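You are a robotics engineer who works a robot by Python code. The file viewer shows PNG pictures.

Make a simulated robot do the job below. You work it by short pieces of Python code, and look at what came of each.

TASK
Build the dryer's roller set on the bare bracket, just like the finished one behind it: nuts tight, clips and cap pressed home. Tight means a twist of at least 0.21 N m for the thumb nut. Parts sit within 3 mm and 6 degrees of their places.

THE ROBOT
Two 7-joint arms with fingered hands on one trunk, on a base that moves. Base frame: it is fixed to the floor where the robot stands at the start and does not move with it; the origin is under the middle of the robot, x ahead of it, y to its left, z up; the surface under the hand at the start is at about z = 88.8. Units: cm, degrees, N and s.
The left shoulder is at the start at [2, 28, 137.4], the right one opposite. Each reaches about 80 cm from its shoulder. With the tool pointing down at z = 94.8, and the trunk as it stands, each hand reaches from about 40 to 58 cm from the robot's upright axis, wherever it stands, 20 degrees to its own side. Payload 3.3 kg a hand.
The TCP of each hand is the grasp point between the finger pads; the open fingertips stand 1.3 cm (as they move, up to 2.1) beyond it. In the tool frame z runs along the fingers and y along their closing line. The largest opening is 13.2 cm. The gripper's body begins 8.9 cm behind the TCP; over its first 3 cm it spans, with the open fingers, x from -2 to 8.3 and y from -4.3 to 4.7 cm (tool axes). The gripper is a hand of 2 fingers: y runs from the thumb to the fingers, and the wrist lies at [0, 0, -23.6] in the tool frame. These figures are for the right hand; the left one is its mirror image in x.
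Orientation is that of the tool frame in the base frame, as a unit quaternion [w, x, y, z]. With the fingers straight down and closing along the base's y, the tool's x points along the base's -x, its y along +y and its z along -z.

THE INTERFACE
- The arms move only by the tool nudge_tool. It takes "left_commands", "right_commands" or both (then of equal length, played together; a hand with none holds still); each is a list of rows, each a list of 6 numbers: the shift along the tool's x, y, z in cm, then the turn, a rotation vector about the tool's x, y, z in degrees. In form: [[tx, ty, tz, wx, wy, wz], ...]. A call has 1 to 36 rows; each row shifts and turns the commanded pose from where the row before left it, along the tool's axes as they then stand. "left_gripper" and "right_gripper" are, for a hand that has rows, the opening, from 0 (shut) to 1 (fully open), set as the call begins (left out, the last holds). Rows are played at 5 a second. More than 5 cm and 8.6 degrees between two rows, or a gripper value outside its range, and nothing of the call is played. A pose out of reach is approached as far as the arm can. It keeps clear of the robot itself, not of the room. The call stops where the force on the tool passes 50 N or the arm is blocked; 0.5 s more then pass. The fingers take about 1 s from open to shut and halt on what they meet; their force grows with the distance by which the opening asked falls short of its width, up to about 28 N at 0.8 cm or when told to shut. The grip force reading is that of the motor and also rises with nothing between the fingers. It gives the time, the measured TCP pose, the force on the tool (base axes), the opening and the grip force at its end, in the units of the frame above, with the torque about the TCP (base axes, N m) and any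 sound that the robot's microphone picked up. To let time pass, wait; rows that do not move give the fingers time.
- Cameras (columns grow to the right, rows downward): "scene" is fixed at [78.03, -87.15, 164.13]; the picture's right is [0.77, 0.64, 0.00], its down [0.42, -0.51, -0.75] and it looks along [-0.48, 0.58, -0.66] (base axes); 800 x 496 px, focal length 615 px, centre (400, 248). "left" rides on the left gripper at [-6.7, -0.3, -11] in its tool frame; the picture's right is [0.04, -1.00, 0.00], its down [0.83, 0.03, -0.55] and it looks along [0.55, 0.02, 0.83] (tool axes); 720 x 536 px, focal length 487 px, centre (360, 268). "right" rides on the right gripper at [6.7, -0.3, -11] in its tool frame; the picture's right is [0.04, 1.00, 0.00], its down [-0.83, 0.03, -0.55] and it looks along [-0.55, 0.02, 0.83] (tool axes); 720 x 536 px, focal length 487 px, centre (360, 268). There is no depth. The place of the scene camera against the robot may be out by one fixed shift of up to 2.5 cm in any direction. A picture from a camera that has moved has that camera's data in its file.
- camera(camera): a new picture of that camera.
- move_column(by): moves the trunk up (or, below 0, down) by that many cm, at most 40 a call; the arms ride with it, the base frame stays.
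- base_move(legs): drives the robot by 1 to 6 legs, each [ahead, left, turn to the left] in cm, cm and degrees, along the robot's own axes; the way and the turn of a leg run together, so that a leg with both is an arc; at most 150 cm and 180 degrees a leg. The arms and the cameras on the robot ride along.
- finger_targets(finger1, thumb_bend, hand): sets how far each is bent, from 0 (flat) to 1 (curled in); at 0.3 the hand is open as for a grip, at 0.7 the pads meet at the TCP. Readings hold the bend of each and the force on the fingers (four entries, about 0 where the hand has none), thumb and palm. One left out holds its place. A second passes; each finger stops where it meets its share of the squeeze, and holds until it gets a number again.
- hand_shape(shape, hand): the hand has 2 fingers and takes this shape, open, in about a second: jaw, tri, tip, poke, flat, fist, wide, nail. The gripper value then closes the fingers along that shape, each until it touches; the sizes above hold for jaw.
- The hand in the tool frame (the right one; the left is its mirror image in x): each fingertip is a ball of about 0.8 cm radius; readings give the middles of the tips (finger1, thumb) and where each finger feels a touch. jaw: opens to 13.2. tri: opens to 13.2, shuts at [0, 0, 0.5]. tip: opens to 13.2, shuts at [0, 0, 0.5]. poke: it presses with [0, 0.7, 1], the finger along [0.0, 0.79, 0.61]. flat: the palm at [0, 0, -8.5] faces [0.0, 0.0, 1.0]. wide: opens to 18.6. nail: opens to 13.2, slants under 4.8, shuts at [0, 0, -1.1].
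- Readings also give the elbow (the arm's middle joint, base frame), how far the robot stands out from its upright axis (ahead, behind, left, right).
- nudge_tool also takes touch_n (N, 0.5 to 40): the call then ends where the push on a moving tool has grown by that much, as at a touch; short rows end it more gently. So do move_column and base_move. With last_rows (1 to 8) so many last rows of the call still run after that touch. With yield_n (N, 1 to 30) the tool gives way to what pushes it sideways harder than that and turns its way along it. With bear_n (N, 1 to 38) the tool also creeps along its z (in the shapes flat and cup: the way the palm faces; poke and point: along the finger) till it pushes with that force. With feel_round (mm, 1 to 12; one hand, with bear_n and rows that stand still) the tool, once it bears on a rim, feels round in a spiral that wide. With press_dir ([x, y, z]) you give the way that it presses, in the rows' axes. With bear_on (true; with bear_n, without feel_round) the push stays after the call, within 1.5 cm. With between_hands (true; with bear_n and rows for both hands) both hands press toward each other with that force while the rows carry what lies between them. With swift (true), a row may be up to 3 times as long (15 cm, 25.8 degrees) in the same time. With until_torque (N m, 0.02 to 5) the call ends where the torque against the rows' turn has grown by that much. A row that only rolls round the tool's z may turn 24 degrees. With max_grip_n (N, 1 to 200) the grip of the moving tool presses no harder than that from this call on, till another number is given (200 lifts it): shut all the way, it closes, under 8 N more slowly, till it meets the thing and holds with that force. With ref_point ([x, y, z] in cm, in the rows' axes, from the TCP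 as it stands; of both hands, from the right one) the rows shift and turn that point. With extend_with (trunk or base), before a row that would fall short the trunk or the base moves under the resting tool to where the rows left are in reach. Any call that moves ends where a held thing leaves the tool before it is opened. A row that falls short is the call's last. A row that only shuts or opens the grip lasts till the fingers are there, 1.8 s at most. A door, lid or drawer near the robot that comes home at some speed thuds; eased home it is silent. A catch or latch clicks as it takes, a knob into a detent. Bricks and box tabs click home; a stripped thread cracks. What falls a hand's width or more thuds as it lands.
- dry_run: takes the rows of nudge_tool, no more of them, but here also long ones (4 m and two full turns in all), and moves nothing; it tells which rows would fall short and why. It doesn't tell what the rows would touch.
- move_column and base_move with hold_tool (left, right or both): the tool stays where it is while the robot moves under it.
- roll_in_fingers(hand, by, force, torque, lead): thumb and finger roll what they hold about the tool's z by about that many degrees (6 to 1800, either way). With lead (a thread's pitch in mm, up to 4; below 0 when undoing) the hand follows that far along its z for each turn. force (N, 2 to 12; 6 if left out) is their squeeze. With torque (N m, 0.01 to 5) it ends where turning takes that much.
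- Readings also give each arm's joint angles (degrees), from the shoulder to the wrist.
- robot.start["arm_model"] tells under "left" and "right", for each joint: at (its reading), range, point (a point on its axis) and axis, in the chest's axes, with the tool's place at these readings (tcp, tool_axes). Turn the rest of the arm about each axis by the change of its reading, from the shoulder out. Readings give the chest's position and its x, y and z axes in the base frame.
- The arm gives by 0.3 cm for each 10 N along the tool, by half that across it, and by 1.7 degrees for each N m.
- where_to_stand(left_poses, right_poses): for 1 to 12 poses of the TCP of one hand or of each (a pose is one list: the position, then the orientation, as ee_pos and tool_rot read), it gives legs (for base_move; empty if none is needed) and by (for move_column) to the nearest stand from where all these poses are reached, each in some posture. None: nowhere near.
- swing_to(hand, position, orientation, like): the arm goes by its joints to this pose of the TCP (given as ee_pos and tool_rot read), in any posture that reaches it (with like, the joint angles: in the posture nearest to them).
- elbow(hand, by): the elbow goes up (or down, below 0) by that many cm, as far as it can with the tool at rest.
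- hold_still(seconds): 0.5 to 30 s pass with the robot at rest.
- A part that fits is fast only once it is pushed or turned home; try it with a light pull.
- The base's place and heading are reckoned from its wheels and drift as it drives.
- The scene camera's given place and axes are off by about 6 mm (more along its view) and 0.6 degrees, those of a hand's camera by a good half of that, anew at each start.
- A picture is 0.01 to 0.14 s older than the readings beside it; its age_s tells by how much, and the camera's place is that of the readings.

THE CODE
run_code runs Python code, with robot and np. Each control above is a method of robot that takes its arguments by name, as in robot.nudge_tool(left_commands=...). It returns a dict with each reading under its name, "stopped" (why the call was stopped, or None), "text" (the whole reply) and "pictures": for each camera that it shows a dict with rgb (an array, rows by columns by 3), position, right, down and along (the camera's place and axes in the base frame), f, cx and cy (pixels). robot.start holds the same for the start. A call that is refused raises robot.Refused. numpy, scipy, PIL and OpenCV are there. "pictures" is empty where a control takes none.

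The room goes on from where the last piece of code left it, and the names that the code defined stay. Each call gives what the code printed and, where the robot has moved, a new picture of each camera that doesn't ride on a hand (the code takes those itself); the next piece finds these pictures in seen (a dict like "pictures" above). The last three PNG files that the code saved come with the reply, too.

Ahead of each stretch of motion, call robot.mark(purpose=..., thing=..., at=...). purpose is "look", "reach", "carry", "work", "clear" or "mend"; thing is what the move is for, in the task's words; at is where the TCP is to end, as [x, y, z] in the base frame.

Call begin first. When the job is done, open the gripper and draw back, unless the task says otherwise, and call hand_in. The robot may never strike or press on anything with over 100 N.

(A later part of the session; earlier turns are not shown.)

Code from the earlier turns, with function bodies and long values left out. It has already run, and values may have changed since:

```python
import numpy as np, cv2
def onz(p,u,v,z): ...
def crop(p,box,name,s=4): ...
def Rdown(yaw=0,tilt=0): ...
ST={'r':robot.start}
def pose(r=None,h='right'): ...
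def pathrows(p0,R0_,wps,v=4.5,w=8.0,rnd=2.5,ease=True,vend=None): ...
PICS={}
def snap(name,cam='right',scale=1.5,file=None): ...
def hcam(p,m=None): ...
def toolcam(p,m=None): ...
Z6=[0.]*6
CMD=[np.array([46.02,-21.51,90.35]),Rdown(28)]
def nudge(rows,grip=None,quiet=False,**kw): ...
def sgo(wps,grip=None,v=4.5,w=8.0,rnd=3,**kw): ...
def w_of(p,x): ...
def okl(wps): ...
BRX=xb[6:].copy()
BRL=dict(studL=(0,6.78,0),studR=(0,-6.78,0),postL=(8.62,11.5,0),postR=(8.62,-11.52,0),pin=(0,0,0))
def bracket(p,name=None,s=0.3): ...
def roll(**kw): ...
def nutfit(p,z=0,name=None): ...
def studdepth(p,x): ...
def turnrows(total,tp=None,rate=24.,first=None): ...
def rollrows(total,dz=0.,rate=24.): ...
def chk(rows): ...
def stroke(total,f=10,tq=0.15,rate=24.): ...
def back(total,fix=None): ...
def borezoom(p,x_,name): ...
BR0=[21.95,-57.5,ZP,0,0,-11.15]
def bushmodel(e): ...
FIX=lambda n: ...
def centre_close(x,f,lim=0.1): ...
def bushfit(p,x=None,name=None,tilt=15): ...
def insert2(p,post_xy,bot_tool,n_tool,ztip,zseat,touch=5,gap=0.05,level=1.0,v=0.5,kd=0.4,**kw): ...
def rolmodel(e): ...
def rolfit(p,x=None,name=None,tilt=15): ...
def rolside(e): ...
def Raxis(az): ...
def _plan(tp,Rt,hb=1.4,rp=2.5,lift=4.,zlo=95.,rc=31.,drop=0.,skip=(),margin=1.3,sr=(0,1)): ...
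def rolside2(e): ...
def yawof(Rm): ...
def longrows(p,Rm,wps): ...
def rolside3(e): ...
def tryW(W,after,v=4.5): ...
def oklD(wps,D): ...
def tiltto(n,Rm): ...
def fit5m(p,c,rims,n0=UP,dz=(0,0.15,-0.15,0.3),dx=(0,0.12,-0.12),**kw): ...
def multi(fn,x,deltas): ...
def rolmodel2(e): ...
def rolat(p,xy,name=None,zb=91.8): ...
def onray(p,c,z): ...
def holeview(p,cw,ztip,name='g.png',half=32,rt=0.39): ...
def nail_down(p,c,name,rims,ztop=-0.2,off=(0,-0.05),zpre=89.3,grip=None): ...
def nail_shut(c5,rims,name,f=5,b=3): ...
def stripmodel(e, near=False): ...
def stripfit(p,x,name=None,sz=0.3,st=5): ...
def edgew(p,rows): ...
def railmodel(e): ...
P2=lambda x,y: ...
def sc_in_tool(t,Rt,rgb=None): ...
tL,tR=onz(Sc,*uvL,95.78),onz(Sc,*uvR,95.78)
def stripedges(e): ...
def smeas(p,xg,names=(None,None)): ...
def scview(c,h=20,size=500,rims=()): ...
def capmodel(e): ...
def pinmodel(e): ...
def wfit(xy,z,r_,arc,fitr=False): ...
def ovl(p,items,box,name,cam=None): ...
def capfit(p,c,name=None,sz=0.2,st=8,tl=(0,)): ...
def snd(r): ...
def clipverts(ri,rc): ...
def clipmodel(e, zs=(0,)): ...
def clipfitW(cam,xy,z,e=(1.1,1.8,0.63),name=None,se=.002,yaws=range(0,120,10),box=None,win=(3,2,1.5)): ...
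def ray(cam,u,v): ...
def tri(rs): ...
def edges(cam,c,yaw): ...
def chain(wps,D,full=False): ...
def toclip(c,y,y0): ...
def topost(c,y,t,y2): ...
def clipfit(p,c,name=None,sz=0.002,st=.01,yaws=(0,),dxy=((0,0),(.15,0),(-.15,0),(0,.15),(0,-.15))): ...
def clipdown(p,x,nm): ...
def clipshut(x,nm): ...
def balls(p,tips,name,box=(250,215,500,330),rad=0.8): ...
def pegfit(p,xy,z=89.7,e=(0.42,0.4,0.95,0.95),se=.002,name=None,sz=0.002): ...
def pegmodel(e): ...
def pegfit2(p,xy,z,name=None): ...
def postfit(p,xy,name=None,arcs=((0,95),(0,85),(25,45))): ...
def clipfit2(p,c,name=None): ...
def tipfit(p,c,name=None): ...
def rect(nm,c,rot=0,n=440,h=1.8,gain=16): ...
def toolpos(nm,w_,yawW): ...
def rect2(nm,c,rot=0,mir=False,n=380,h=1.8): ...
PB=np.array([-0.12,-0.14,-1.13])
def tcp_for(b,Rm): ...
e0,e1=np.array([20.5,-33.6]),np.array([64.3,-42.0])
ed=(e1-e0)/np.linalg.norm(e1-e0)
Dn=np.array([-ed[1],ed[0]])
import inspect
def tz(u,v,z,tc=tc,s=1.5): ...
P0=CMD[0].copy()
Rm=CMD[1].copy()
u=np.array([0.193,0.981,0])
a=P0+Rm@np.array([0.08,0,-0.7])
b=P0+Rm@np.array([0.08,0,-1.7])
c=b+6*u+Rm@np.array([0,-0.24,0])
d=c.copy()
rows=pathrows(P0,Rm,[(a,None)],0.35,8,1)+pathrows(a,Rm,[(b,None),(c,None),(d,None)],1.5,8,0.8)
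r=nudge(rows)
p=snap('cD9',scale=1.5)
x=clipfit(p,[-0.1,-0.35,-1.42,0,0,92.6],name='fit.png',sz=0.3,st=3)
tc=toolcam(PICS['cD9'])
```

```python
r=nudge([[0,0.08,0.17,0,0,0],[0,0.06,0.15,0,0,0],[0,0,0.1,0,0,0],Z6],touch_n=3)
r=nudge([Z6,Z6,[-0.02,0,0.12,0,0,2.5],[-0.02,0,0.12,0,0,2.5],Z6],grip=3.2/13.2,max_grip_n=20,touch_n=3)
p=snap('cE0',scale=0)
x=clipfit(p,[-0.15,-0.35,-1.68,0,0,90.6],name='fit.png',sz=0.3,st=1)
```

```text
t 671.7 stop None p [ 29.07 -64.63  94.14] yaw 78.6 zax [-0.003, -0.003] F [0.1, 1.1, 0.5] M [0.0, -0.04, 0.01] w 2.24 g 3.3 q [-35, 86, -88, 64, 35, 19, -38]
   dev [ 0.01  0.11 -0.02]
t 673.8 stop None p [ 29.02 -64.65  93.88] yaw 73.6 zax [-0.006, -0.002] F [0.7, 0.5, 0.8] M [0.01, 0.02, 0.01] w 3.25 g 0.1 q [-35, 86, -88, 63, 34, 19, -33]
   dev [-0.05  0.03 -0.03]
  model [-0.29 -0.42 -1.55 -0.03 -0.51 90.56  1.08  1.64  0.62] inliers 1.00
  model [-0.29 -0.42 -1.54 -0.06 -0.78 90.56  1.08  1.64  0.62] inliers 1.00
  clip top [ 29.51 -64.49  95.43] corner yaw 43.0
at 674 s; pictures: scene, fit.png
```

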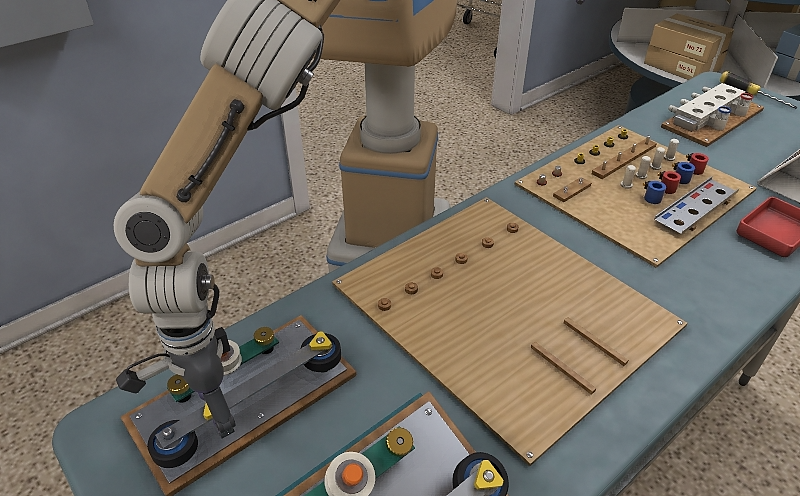

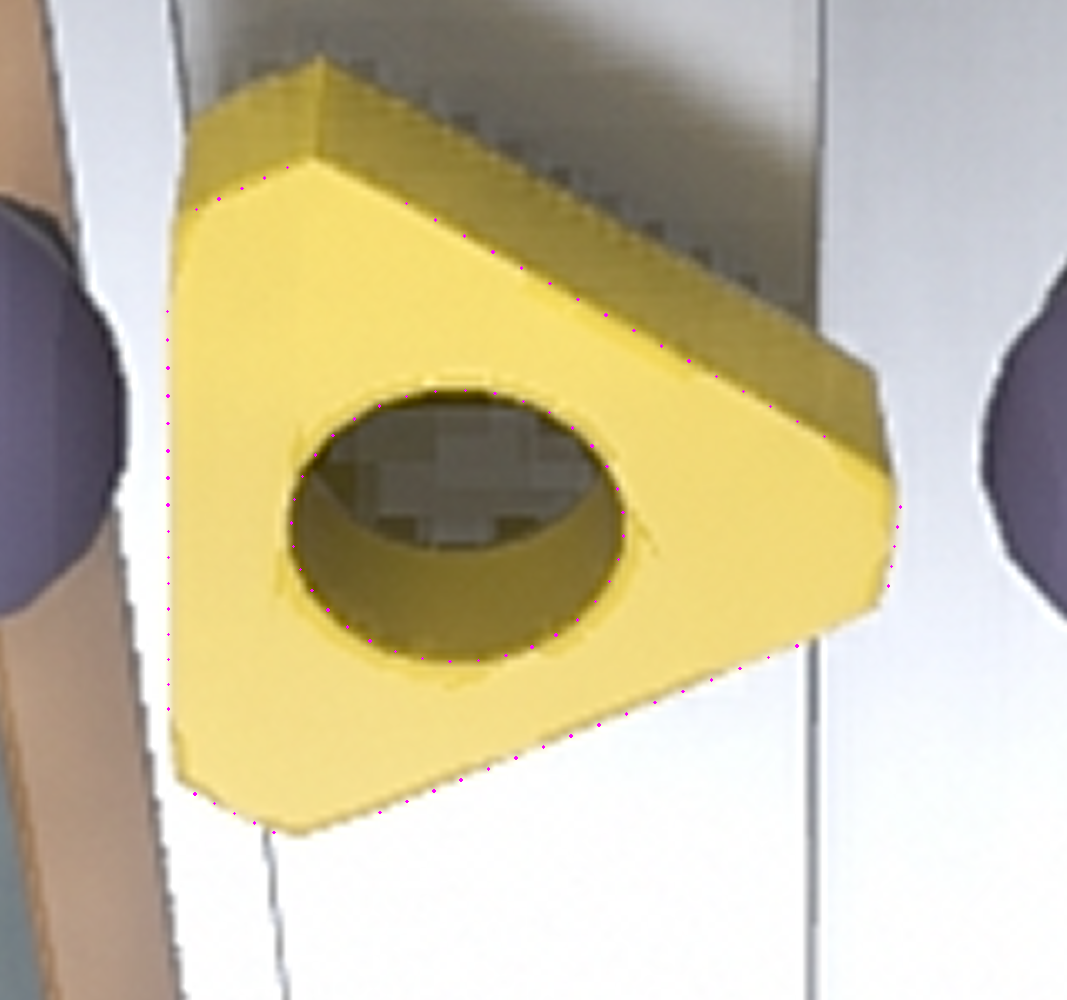

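```python
r=nudge([[-0.1,0,0.04,0,0,0],[-0.07,0,0.03,0,0,0],Z6])
p=snap('cE1',scale=0)
x=clipfit(p,[-0.15,-0.4,-1.62,0,0,90.6],name='fit.png',sz=0.3,st=1)
```

```text
t 674.4 stop None p [ 29.23 -64.41  93.77] yaw 73.6 zax [-0.006, -0.002] F [0.2, -0.7, -0.3] M [-0.01, 0.05, -0.03] w 3.25 g 0.1 q [-35, 86, -88, 63, 34, 19, -34]
   dev [ 0.12  0.1  -0.06]
  model [-0.17 -0.42 -1.61 -0.13 -0.46 90.4   1.08  1.64  0.62] inliers 1.00
  model [-0.18 -0.42 -1.6  -0.22 -0.76 90.47  1.08  1.64  0.62] inliers 1.00
  clip top [ 29.69 -64.37  95.37] corner yaw 43.2
at 674 s; pictures: scene, fit.png
```

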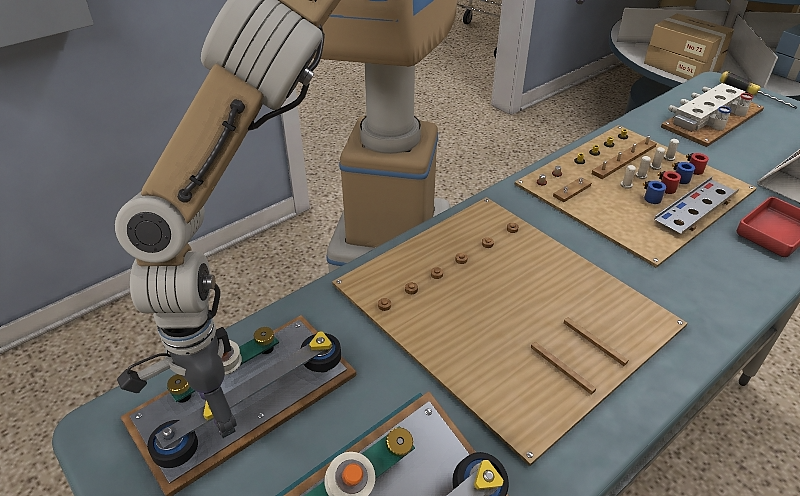

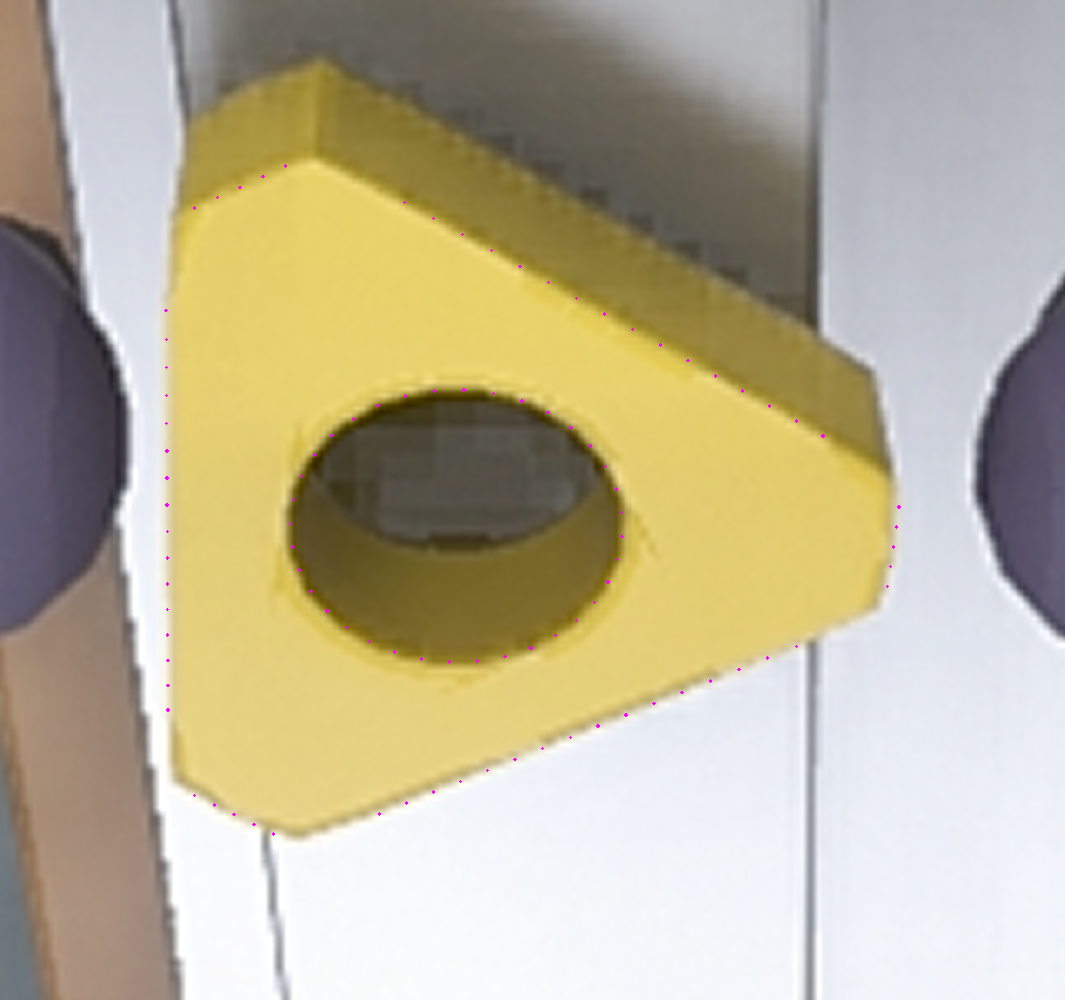

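```python
r=nudge([[-0.04,0,0,0,0,0],Z6,Z6],grip=0.0,max_grip_n=2)
print(r['right_fingertips'], r['right_finger forces'])
r=nudge([[0,0,-0.2,0,0,0],[0,0,-0.35,0,0,0],[0,0,-0.35,0,0,0],[0,0,-0.2,0,0,0]])
print(r['right_fingertips'], r['right_finger forces'])
p=snap('cE2',scale=0)
x=clipfit(p,[-0.15,-0.4,-1.62,0,0,90.6],name='fit.png',sz=0.3,st=3)
Rs=Rdown(79.1,-57)
E=e0+ed*((42-e0[0])/ed[0]);print(E)
b0=np.r_[E-2.6*Dn,89.9];b1=np.r_[E+1.8*Dn,89.9]
print(tcp_for(b0,Rs),tcp_for(b1,Rs))
print(okl([(CMD[0]+[2,1,1.5],None),(tcp_for(b0+[0,-3,3],Rs),Rs),(tcp_for(b0,Rs),Rs),(tcp_for(b1,Rs),Rs)]))
```

```text
t 675.4 stop None p [ 29.02 -64.55  93.76] yaw 73.6 zax [-0.006, -0.002] F [-0.5, 0.2, 0.3] M [0.0, 0.01, 0.02] w 2.47 g 2.2 q [-35, 86, -87, 63, 34, 19, -34]
   dev [-0.13 -0.11 -0.06]
[[-0.03, 1.89, -1.12], [-0.01, -2.24, -1.21]] [1.1, 0.0, 0.1, 0.0, 1.2, 0.0]
t 676.6 stop None p [ 29.13 -64.46  95.07] yaw 73.6 zax [-0.006, -0.002] F [0.4, -0.1, -0.9] M [-0.01, 0.02, 0.0] w 2.2 g 2.1 q [-36, 88, -88, 66, 36, 18, -33]
   dev [0.01 0.01 0.17]
[[-0.01, 1.75, -1.1], [0.05, -2.1, -1.04]] [1.2, 0.0, 0.0, 0.0, 1.3, 0.1]
  model [-0.1  -0.48 -1.72 -0.74 -0.02 89.91  1.08  1.64  0.62] inliers 0.97
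  model [-0.1  -0.49 -1.73 -0.75  0.   89.99  1.08  1.64  0.62] inliers 0.97
  clip top [ 29.63 -64.49  96.79] corner yaw 43.7
[ 42.   -37.72]
[ 41.18 -41.25  89.39] [ 42.01 -36.92  89.39]
ok
at 677 s; pictures: scene, fit.png
```

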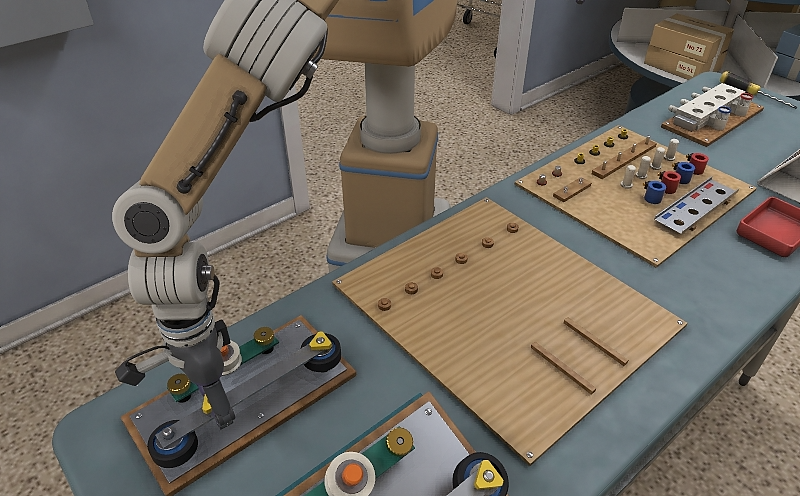

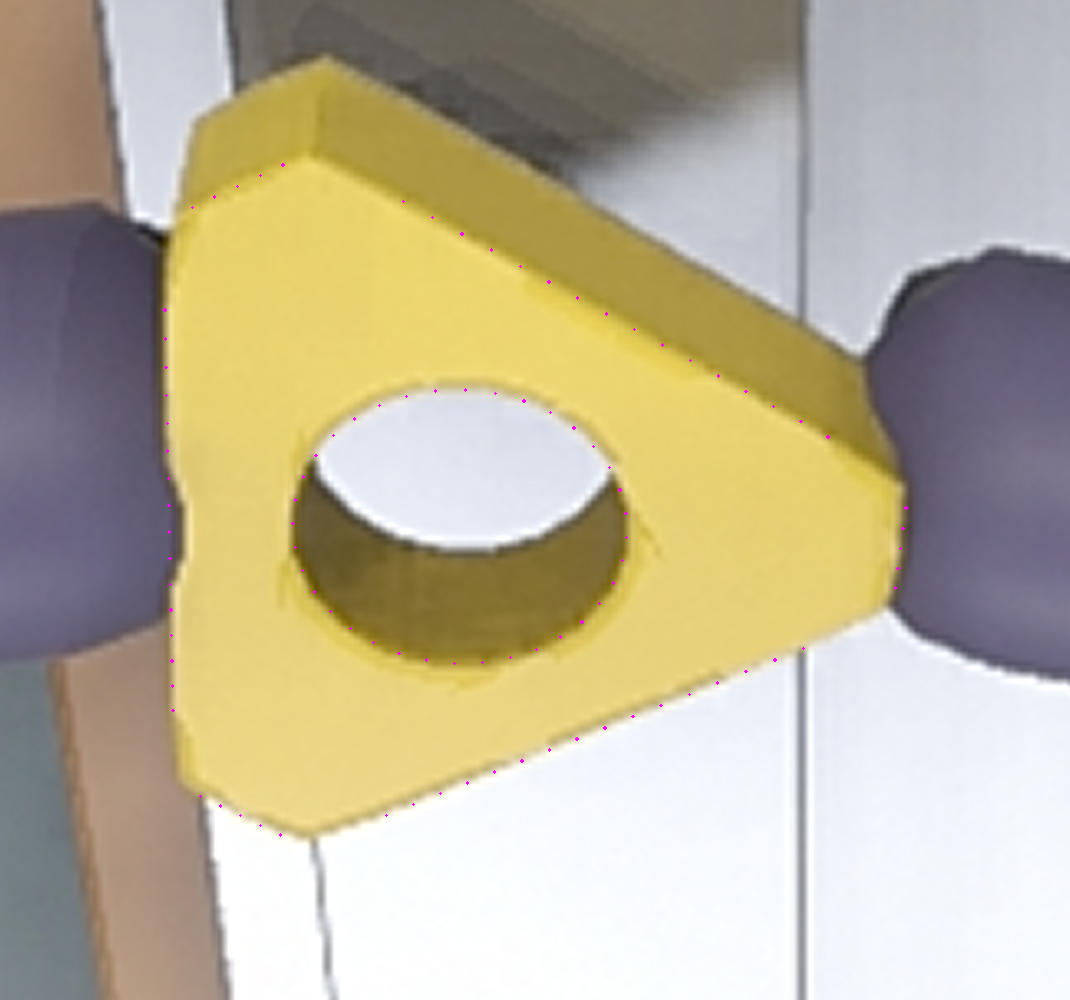

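```python
PB=np.array([-0.12,-0.18,-1.08])
b0=np.r_[E-2.6*Dn,89.9]
T0=tcp_for(b0+[0,0,1.5],Rs)
robot.mark(purpose='mend',thing='right clip',at=T0.round(1).tolist())
wps=[([32.5,-60,96.6],Rdown(75,0)),([40,-49,96.3],Rdown(78,-18)),([41,-42.5,94.5],Rdown(79.1,-40)),(T0,Rs)]
rows=pathrows(CMD[0],CMD[1],wps,2.2,5,3);print(len(rows))
print(robot.dry_run(right_commands=rows)['text'])
r=nudge(rows)
print(r['right_fingertips'], r['right_finger forces'])
p=snap('cE3',scale=1.5)
x=clipfit(p,[-0.15,-0.4,-1.68,0,0,90.6],name='fit.png',sz=0.3,st=5)
```

```text
18
every row is in reach
right fingertips at the last pose, as now bent (base frame): [[39.6, -39.9, 91.5], [43.4, -40.7, 91.5]]
t 680.9 stop None p [ 41.41 -41.06  90.93] yaw 79.3 zax [-0.153, -0.825] F [-1.1, -0.2, 0.4] M [-0.01, 0.03, 0.0] w 2.2 g 2.0 q [53, 30, -128, 61, -84, -13, 0]
   dev [0.26 0.14 0.02]
[[-0.01, 1.75, -1.1], [-0.02, -1.96, -1.17]] [1.2, 0.0, 0.0, 0.0, 1.3, 0.1]
  model [-0.19 -0.4  -1.61  0.    0.4  89.86  1.08  1.64  0.62] inliers 0.94
  model [-0.2  -0.4  -1.61 -0.07  0.41 89.84  1.08  1.64  0.62] inliers 0.94
  clip top [ 42.07 -39.7   91.65] corner yaw 49.2
at 681 s; pictures: scene, cE3.png, fit.png
```

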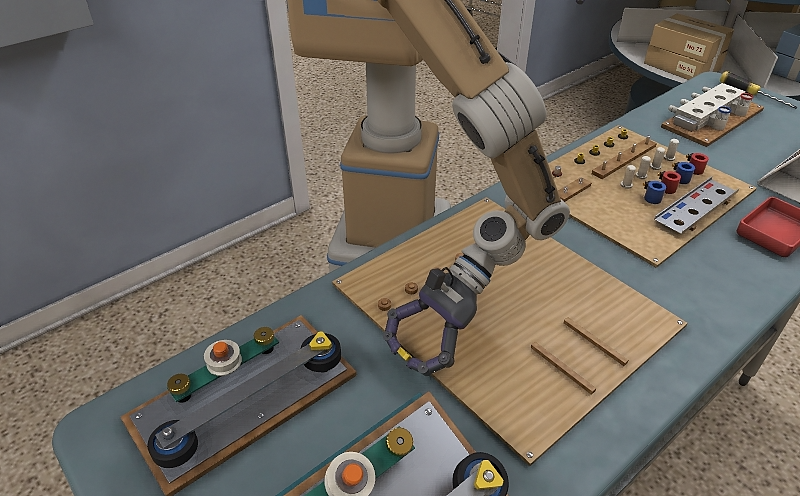

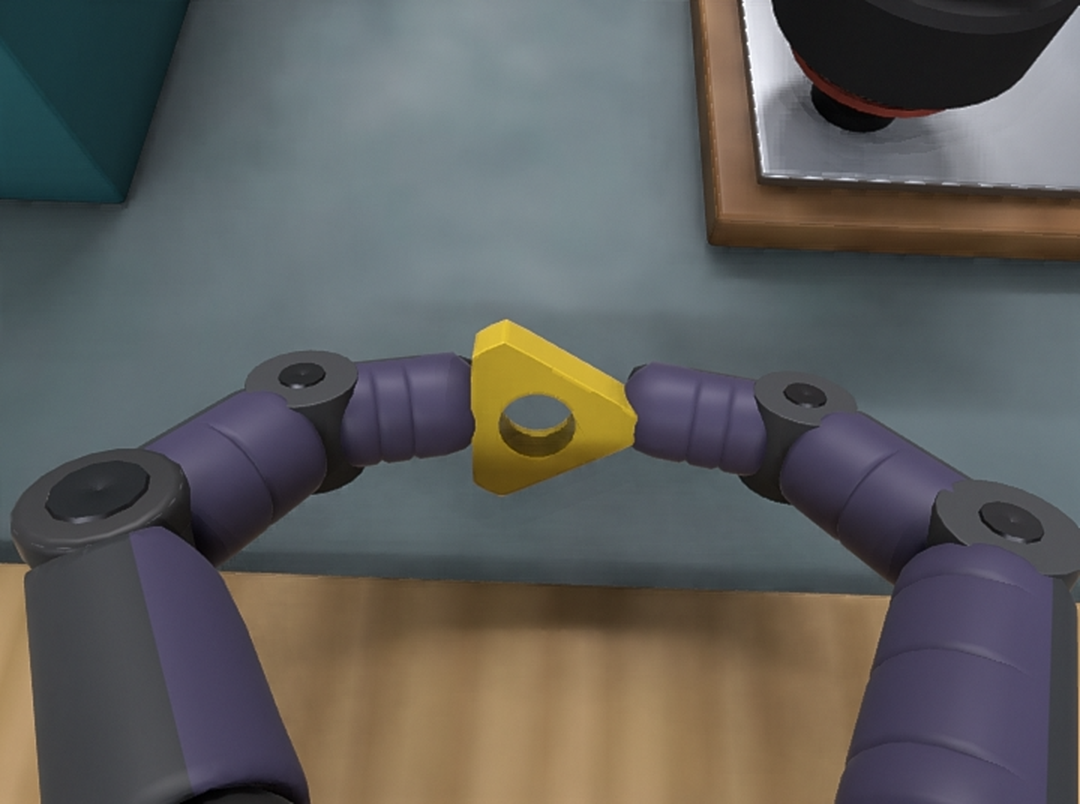

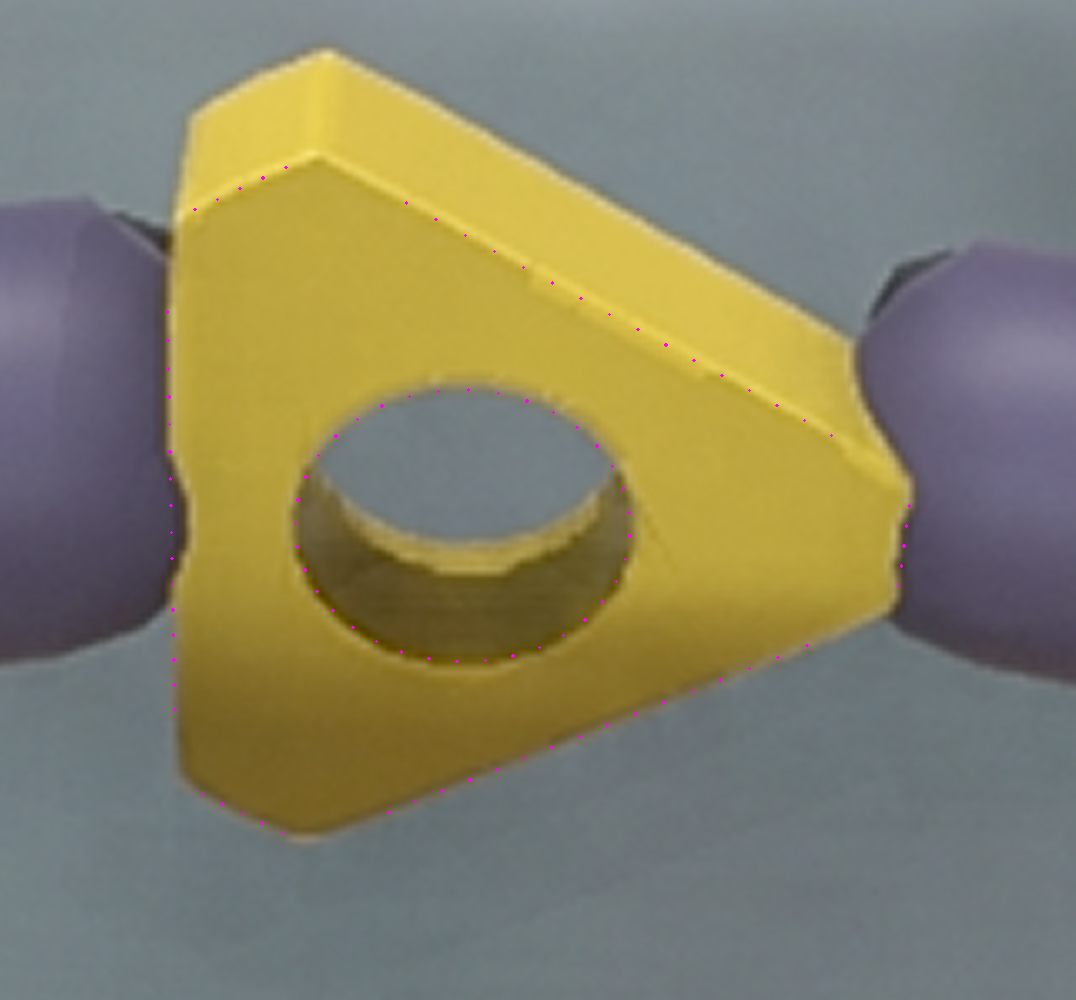

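```python
p=PICS['cE3'];h=hcam(p)
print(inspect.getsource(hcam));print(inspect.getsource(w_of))
for uv in [(10,564),(300,574),(540,583),(880,595)]:
    q=onz(h,uv[0]/1.5,uv[1]/1.5,88.72);print(q,'dist from known edge',(q[:2]-e0)@Dn)
print('plate corner',onz(h,758/1.5,177/1.5,89.52))
print('ball',w_of(p,PB))
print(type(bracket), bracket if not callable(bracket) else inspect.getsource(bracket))
q=snap('sE3',cam='scene',scale=0)
crop(q,(330,290,490,400),'sc.png',7)
```

```text
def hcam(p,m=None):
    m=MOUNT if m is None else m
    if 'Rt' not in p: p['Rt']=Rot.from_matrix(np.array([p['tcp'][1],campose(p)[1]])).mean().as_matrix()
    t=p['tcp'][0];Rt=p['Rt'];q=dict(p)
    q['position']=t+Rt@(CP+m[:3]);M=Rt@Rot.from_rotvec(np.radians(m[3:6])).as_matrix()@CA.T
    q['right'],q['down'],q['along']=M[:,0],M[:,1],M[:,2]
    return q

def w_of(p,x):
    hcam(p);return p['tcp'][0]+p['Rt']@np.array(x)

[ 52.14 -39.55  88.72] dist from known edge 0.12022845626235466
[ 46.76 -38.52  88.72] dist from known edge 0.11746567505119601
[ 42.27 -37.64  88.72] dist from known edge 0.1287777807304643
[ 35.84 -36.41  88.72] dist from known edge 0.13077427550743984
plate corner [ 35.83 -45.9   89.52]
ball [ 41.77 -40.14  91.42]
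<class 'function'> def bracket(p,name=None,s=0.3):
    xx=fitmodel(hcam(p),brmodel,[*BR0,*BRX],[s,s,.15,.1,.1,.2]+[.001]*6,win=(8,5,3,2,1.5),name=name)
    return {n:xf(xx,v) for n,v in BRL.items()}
at 681 s; pictures: sc.png
```

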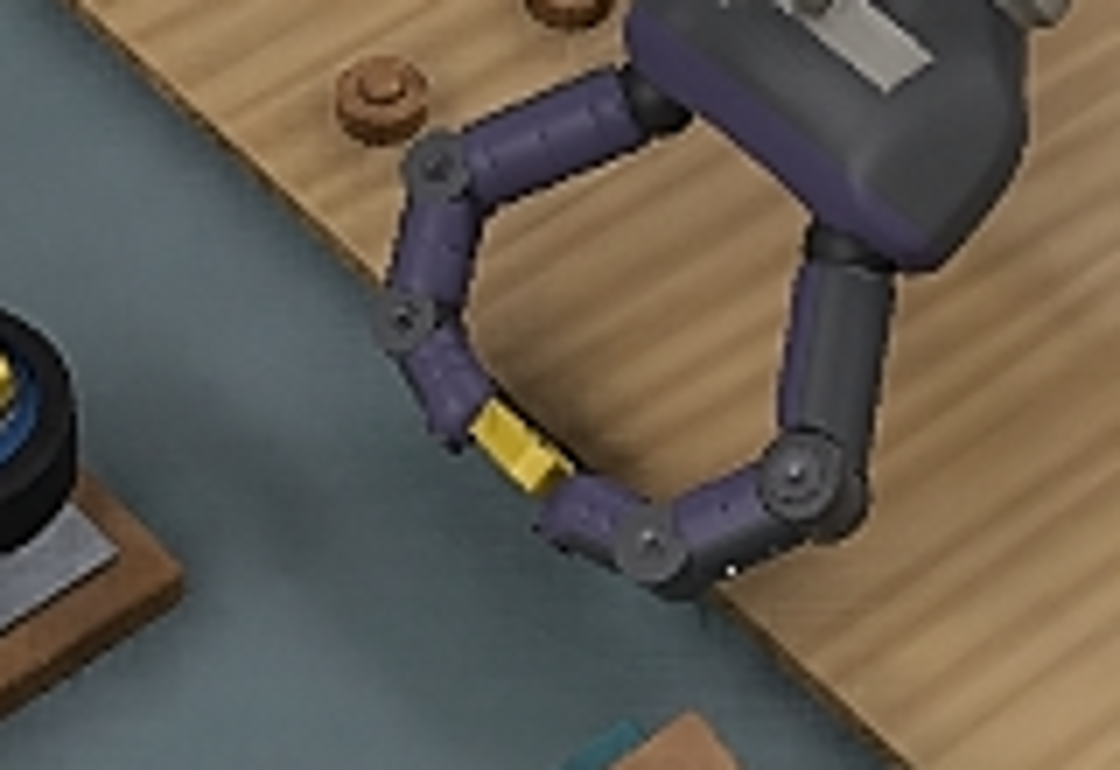

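```python
def flipsim(tilt,path,mu=0.5,rt=0.5,L=1.57,top=0.55,bot=0.27,H=0.72,step=0.002,table=True):
    # y to the board, z up, board = y>0,z<0 ; table z=-H. clip angle ph: lower wing points (cos ph,-sin ph); top normal (sin ph,cos ph)
    ph=np.radians(tilt);P=np.array(path[0],float);c=P.copy()  # c: clip's original pivot point
    V=np.array([[L,top],[L,-bot],[-L,-bot],[-L,top]])
    out=[];k=0.25
    Dinv=np.array([1,1,1/rt**2])
    pts=[]
    for a,b in zip(path[:-1],path[1:]):
        a,b=np.array(a,float),np.array(b,float);n=max(int(np.linalg.norm(b-a)/0.01),1);pts+=[a+(b-a)*(i+1)/n for i in range(n)]
    for Q in pts:
        dP=Q-P
        u=np.array([np.cos(ph),-np.sin(ph)]);w=np.array([np.sin(ph),np.cos(ph)])
        C=[]
        for s,t in V:
            q=c+s*u+t*w
            if table and q[1]<-H+0.02: C.append((q,np.array([0,1.]),q[1]+H))
            if q[0]>-0.02 and q[1]<0.02:
                if q[0]<-q[1]: C.append((q,np.array([-1.,0]),-q[0]))
                else: C.append((q,np.array([0,1.]),q[1]))
        s,t=(-c)@u,(-c)@w
        ds=[(s-L,-u),(t-top,-w),(-bot-t,w),(-L-s,u)];g,nn=max(ds,key=lambda e:e[0])
        if g<0.02 and nn[0]<=1e-6 and nn[1]>=-1e-6: C.append((np.zeros(2),nn,g))
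        v=np.array([dP[0],dP[1],0.]);lam=np.zeros((len(C),2))
        for it in range(30 if C else 0):
            for i,(q,nn,g) in enumerate(C):
                rr=q-P;tt=np.array([-nn[1],nn[0]])
                for j,d in enumerate((nn,tt)):
                    J=np.array([d[0],d[1],rr[0]*d[1]-rr[1]*d[0]]);m=J@(Dinv*J)
                    new=lam[i,j]-(J@v+(g if j==0 else 0))/m
                    new=max(new,0) if j==0 else np.clip(new,-mu*lam[i,0],mu*lam[i,0])
                    v+=Dinv*J*(new-lam[i,j]);lam[i,j]=new
        rr=c-P;c=c+v[:2]+v[2]*np.array([-rr[1],rr[0]]);ph-=v[2];P=Q
        u=np.array([np.cos(ph),-np.sin(ph)]);w=np.array([np.sin(ph),np.cos(ph)])
        out.append([*P,np.degrees(ph),(P-c)@u,(P-c)@w])
    return np.array(out)
def rep(tilt,path,name):
    print(name)
    for mu in(0.3,0.6,1.0):
        for rt in (0.3,0.6):
            s=''
            for dy,dz in[(0,0),(0,.12),(0,-.12),(.15,0),(-.15,0)]:
                o=flipsim(tilt,np.array(path)+[dy,dz],mu,rt);s+=' | %4.0f s%5.2f t%5.2f'%(o[-1,2],o[np.abs(o[:,3]).argmax(),3],o[-1,4])
            print('  mu',mu,'rt',rt,s)
rep(57,[(-2,1.15),(1.5,1.15)],'57 flat 1.15')
rep(57,[(-2,0.9),(-1.3,0.87),(-0.9,1.2),(-0.5,1.25),(0,1.15),(1.5,1.0)],'57 arc')
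rep(70,[(-2,1.05),(-1.1,1.05),(-0.7,1.25),(-0.3,1.25),(0.3,1.1),(1.5,1.0)],'70 arc')
rep(70,[(-2,1.05),(1.5,1.05)],'70 flat')
```

```text
57 flat 1.15
  mu 0.3 rt 0.3  |   89 s 0.43 t 0.12 |   89 s 0.31 t 0.05 |   89 s 0.55 t 0.17 |   89 s 0.43 t 0.12 |   89 s 0.43 t 0.12
  mu 0.3 rt 0.6  |   81 s 0.47 t 0.15 |   80 s 0.35 t 0.10 |   79 s 0.61 t 0.19 |   81 s 0.47 t 0.15 |   81 s 0.47 t 0.15
  mu 0.6 rt 0.3  |   90 s 0.42 t 0.12 |   90 s 0.30 t 0.05 |   91 s 0.55 t 0.23 |   90 s 0.42 t 0.12 |   90 s 0.42 t 0.12
  mu 0.6 rt 0.6  |   87 s 0.44 t 0.21 |   85 s 0.33 t 0.13 |   87 s 0.57 t 0.31 |   87 s 0.44 t 0.21 |   87 s 0.44 t 0.21
  mu 1.0 rt 0.3  |   90 s 0.42 t 0.12 |   90 s 0.30 t 0.06 |   91 s 0.54 t 0.23 |   90 s 0.42 t 0.12 |   90 s 0.42 t 0.12
  mu 1.0 rt 0.6  |   89 s 0.43 t 0.23 |   87 s 0.32 t 0.15 |   89 s 0.55 t 0.33 |   89 s 0.43 t 0.23 |   89 s 0.43 t 0.23
57 arc
  mu 0.3 rt 0.3  |  156 s 0.04 t 0.13 |  151 s 0.04 t 0.12 |  161 s 0.04 t 0.15 |  157 s 0.03 t 0.13 |  156 s 0.04 t 0.14
  mu 0.3 rt 0.6  |  143 s 0.10 t 0.44 |  139 s 0.09 t 0.39 |  147 s 0.10 t 0.49 |  143 s 0.10 t 0.43 |  142 s 0.12 t 0.44
  mu 0.6 rt 0.3  |  155 s 0.08 t 0.14 |  150 s 0.08 t 0.13 |  160 s 0.09 t 0.16 |  155 s 0.08 t 0.14 |  155 s 0.09 t 0.15
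  mu 0.6 rt 0.6  |  142 s 0.17 t 0.45 |  137 s 0.16 t 0.40 |  146 s 0.17 t 0.50 |  140 s 0.21 t 0.45 |  140 s 0.20 t 0.46
  mu 1.0 rt 0.3  |  154 s 0.14 t 0.16 |  148 s 0.13 t 0.14 |  158 s 0.15 t 0.18 |  150 s 0.22 t 0.19 |  152 s 0.17 t 0.17
  mu 1.0 rt 0.6  |  139 s 0.26 t 0.46 |  133 s 0.26 t 0.41 |  144 s 0.27 t 0.51 |  137 s 0.30 t 0.46 |  135 s 0.34 t 0.47
70 arc
  mu 0.3 rt 0.3  |  157 s 0.03 t 0.12 |  152 s 0.03 t 0.10 |  162 s 0.03 t 0.14 |  157 s 0.02 t 0.12 |  157 s 0.03 t 0.12
  mu 0.3 rt 0.6  |  145 s 0.08 t 0.39 |  141 s 0.07 t 0.35 |  149 s 0.08 t 0.44 |  146 s 0.06 t 0.38 |  145 s 0.09 t 0.40
  mu 0.6 rt 0.3  |  156 s 0.06 t 0.13 |  151 s 0.06 t 0.11 |  161 s 0.07 t 0.15 |  157 s 0.05 t 0.12 |  156 s 0.06 t 0.13
  mu 0.6 rt 0.6  |  144 s 0.14 t 0.40 |  140 s 0.13 t 0.35 |  148 s 0.15 t 0.45 |  145 s 0.12 t 0.39 |  144 s 0.16 t 0.41
  mu 1.0 rt 0.3  |  154 s 0.12 t 0.15 |  149 s 0.11 t 0.13 |  159 s 0.14 t 0.17 |  155 s 0.11 t 0.14 |  154 s 0.13 t 0.15
  mu 1.0 rt 0.6  |  143 s 0.21 t 0.41 |  137 s 0.21 t 0.36 |  147 s 0.21 t 0.46 |  144 s 0.18 t 0.40 |  140 s 0.28 t 0.42
70 flat
  mu 0.3 rt 0.3  |  155 s 0.03 t 0.12 |  150 s 0.02 t 0.11 |  160 s 0.03 t 0.15 |  155 s 0.03 t 0.12 |  155 s 0.03 t 0.12
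  mu 0.3 rt 0.6  |  143 s 0.08 t 0.40 |  139 s 0.07 t 0.35 |  147 s 0.08 t 0.46 |  143 s 0.08 t 0.40 |  143 s 0.08 t 0.40
  mu 0.6 rt 0.3  |  154 s 0.06 t 0.13 |  149 s 0.05 t 0.11 |  159 s 0.06 t 0.16 |  154 s 0.06 t 0.13 |  154 s 0.06 t 0.13
  mu 0.6 rt 0.6  |  142 s 0.15 t 0.41 |  137 s 0.15 t 0.36 |  146 s 0.15 t 0.47 |  142 s 0.15 t 0.41 |  142 s 0.15 t 0.41
  mu 1.0 rt 0.3  |  152 s 0.13 t 0.15 |  147 s 0.12 t 0.13 |  157 s 0.14 t 0.18 |  152 s 0.13 t 0.15 |  152 s 0.13 t 0.15
  mu 1.0 rt 0.6  |  137 s 0.31 t 0.44 |  129 s 0.31 t 0.38 |  142 s 0.31 t 0.50 |  137 s 0.31 t 0.44 |  137 s 0.31 t 0.44
at 681 s; pictures: none, as the robot has not moved
```

```python
print(BR0,BRX,BRL)
p=PICS['cE3'];tc=toolcam(p)
def rayt(u,v,s=1.5):
    d=np.array(tc['along'])+np.array(tc['right'])*((u/s-tc['cx'])/tc['f'])+np.array(tc['down'])*((v/s-tc['cy'])/tc['f']);return np.array(tc['position']),d
for uv in[(302,374),(805,395),(97,490),(1012,522)]:
    o,d=rayt(*uv);print(uv,[np.round(o+d*(xx-o[0])/d[0],2).tolist() for xx in(0.8,1.0,1.2,1.4)])
for uv in[(335,491),(778,500)]:
    o,d=rayt(*uv);print(uv,[np.round(o+d*(xx-o[0])/d[0],2).tolist() for xx in(-0.9,-1.1,-1.3)])
for t in(60,63,66,70):
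    Rt_=Rdown(79.1,-t);print(t,okl([(tcp_for(np.r_[E-1.8*Dn,89.7],Rt_),Rt_),(tcp_for(np.r_[E+1.8*Dn,89.8],Rt_),Rt_)]))
print(bracket(p,'fit.png'))
```

```text
[21.95, -57.5, 89.52, 0, 0, -11.15] [-1.93 10.99 13.9  -0.96 12.98  9.93] {'studL': (0, 6.78, 0), 'studR': (0, -6.78, 0), 'postL': (8.62, 11.5, 0), 'postR': (8.62, -11.52, 0), 'pin': (0, 0, 0)}
(302, 374) [[0.8, -4.07, -1.82], [1.0, -3.96, -2.14], [1.2, -3.84, -2.46], [1.4, -3.72, -2.78]]
(805, 395) [[0.8, 3.74, -1.89], [1.0, 3.6, -2.21], [1.2, 3.46, -2.52], [1.4, 3.32, -2.84]]
(97, 490) [[0.8, -5.78, -4.65], [1.0, -5.61, -4.88], [1.2, -5.44, -5.1], [1.4, -5.27, -5.32]]
(1012, 522) [[0.8, 5.52, -4.67], [1.0, 5.32, -4.89], [1.2, 5.12, -5.11], [1.4, 4.91, -5.34]]
(335, 491) [[-0.9, -3.58, -2.58], [-1.1, -3.66, -2.35], [-1.3, -3.73, -2.12]]
(778, 500) [[-0.9, 3.56, -2.43], [-1.1, 3.66, -2.19], [-1.3, 3.77, -1.96]]
60 ok
63  row 2 (row 2: joint 3, 5 at its end (1 is at the shoulder); short by 0.5 cm and 0
66  row 2 (row 2: joint 3, 5 at its end (1 is at the shoulder); short by 3.3 cm and 1
70  row 1, 2 (row 1: joint 5 at its end (1 is at the shoulder); short by 0.6 cm and 4
  model [ 22.24 -57.45  89.47  -0.     0.01 -11.13  -1.93  10.99  13.9   -0.96  12.98   9.93] inliers 0.11
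{'studL': array([ 23.55, -50.8 ,  89.47]), 'studR': array([ 20.93, -64.1 ,  89.47]), 'postL': array([ 32.92, -47.83,  89.47]), 'postR': array([ 28.48, -70.42,  89.47]), 'pin': array([ 22.24, -57.45,  89.47])}
at 681 s; pictures: scene, fit.png
```

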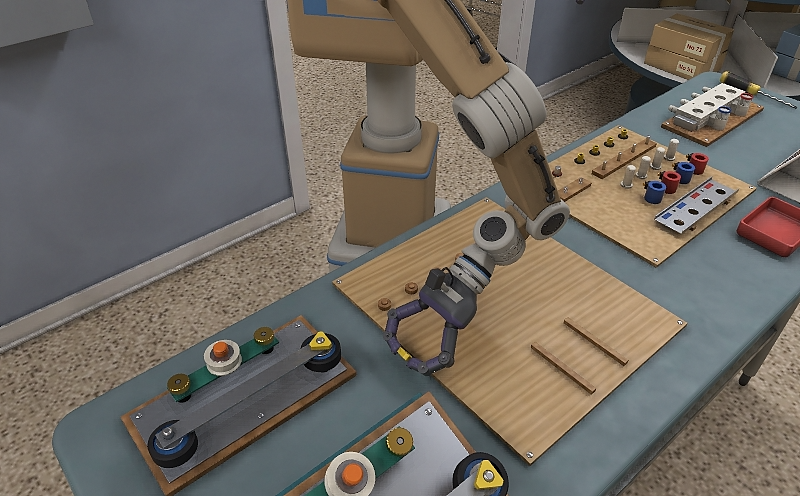

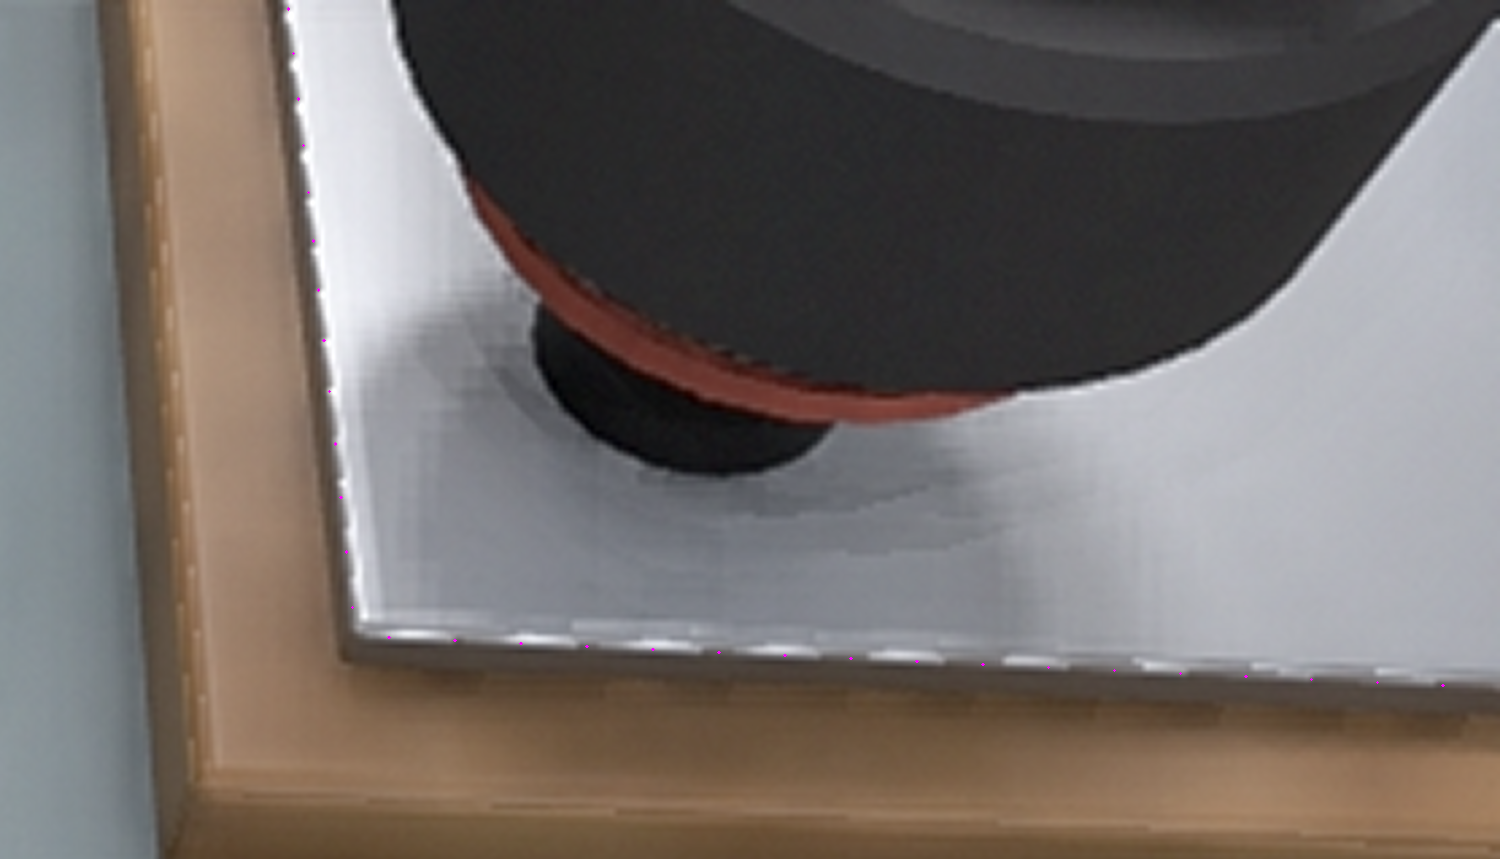

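```python
PB=np.array([-0.12,-0.14,-1.12]);E2=E+0.12*Dn
def piv(y,z,t):
    Rt_=Rdown(79.1,-t);return (tcp_for(np.r_[E2+y*Dn,88.72+z],Rt_),Rt_)
w1=[piv(-1.9,1.4,63),piv(-1.65,1.0,65)]
w2=[piv(-1.2,1.0,65),piv(-0.75,1.22,64),piv(-0.3,1.25,62)]
w3=[piv(0.3,1.15,59),piv(1.3,1.05,56)]
print(okl(w1+w2+w3))
robot.mark(purpose='mend',thing='right clip',at=w3[-1][0].round(1).tolist())
r=sgo(w1,v=0.6,w=3,rnd=0.3,touch_n=5)
def st(name,guess):
    p=snap(name,scale=0);h=hcam(p)
    b=w_of(p,PB);print('pivot y %.2f z %.2f'%((b[:2]-E2)@Dn,b[2]-88.72),ST['r']['right_finger forces'],ST['r']['right_fingertips'])
    crop(p,(220,150,500,400),name+'.png',4);return p
p=st('cE4',0)
x=clipfit(p,[-0.15,-0.4,-1.62,0,0,90.],sz=0.3,st=5)
```

```text
ok
t 682.6 stop None p [ 41.38 -40.14  89.19] yaw 79.1 zax [-0.173, -0.889] F [-0.3, -0.3, 0.4] M [0.0, 0.02, 0.0] w 2.2 g 1.8 q [41, 10, -143, 23, -83, 6, -14]
   dev [ 0.01  0.11 -0.17]
pivot y -1.55 z 0.84 [1.3, 0.0, 0.1, 0.0, 1.3, 0.0] [[-0.01, 1.75, -1.1], [-0.02, -1.96, -1.17]]
  model [-0.2  -0.4  -1.59 -0.15 -0.56 90.05  1.08  1.64  0.62] inliers 0.85
  clip top [ 42.06 -38.72  89.68] corner yaw 49.3
at 683 s; pictures: scene, cE4.png
```

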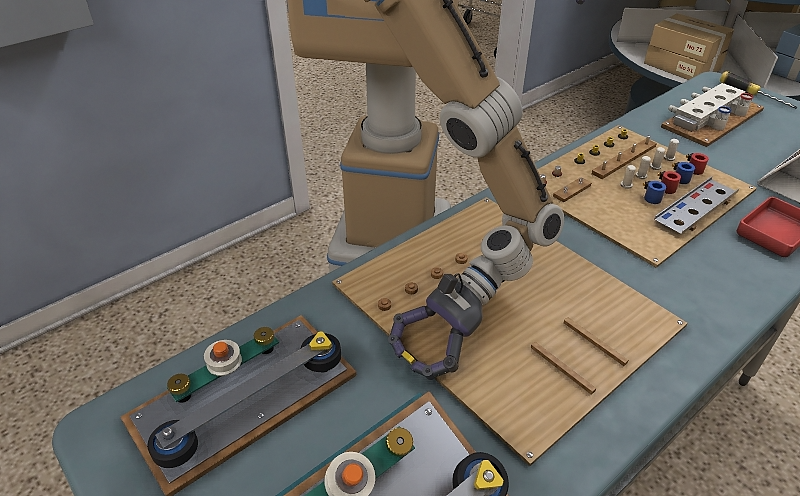

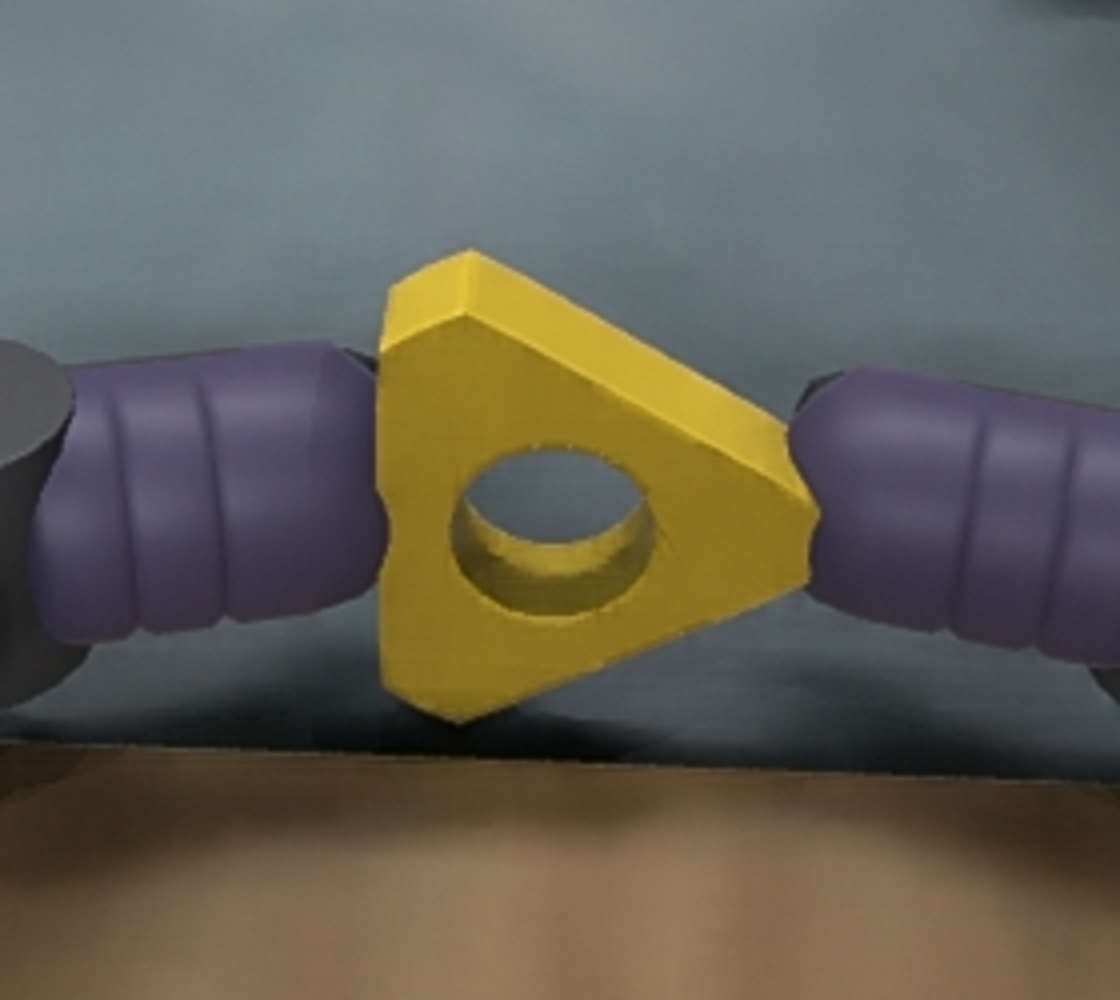

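```python
w2=[piv(-1.25,0.97,65),piv(-0.8,1.17,64),piv(-0.3,1.2,62)]
r=sgo(w2,v=0.2,w=2,rnd=0.2,touch_n=7)
p=st('cE5',0)
```

```text
t 684.7 stop None p [ 41.65 -39.1   89.24] yaw 79.1 zax [-0.167, -0.867] F [0.0, -1.9, 0.6] M [-0.01, 0.02, -0.05] w 1.9 g 2.3 q [47, 15, -137, 37, -84, -1, -8]
   dev [ 0.02 -0.2  -0.26]
pivot y -0.49 z 0.94 [1.3, 0.0, 0.0, 0.0, 2.8, 0.0] [[-0.01, 1.68, -1.12], [-0.01, -1.85, -1.05]]
at 685 s; pictures: scene, cE5.png
```

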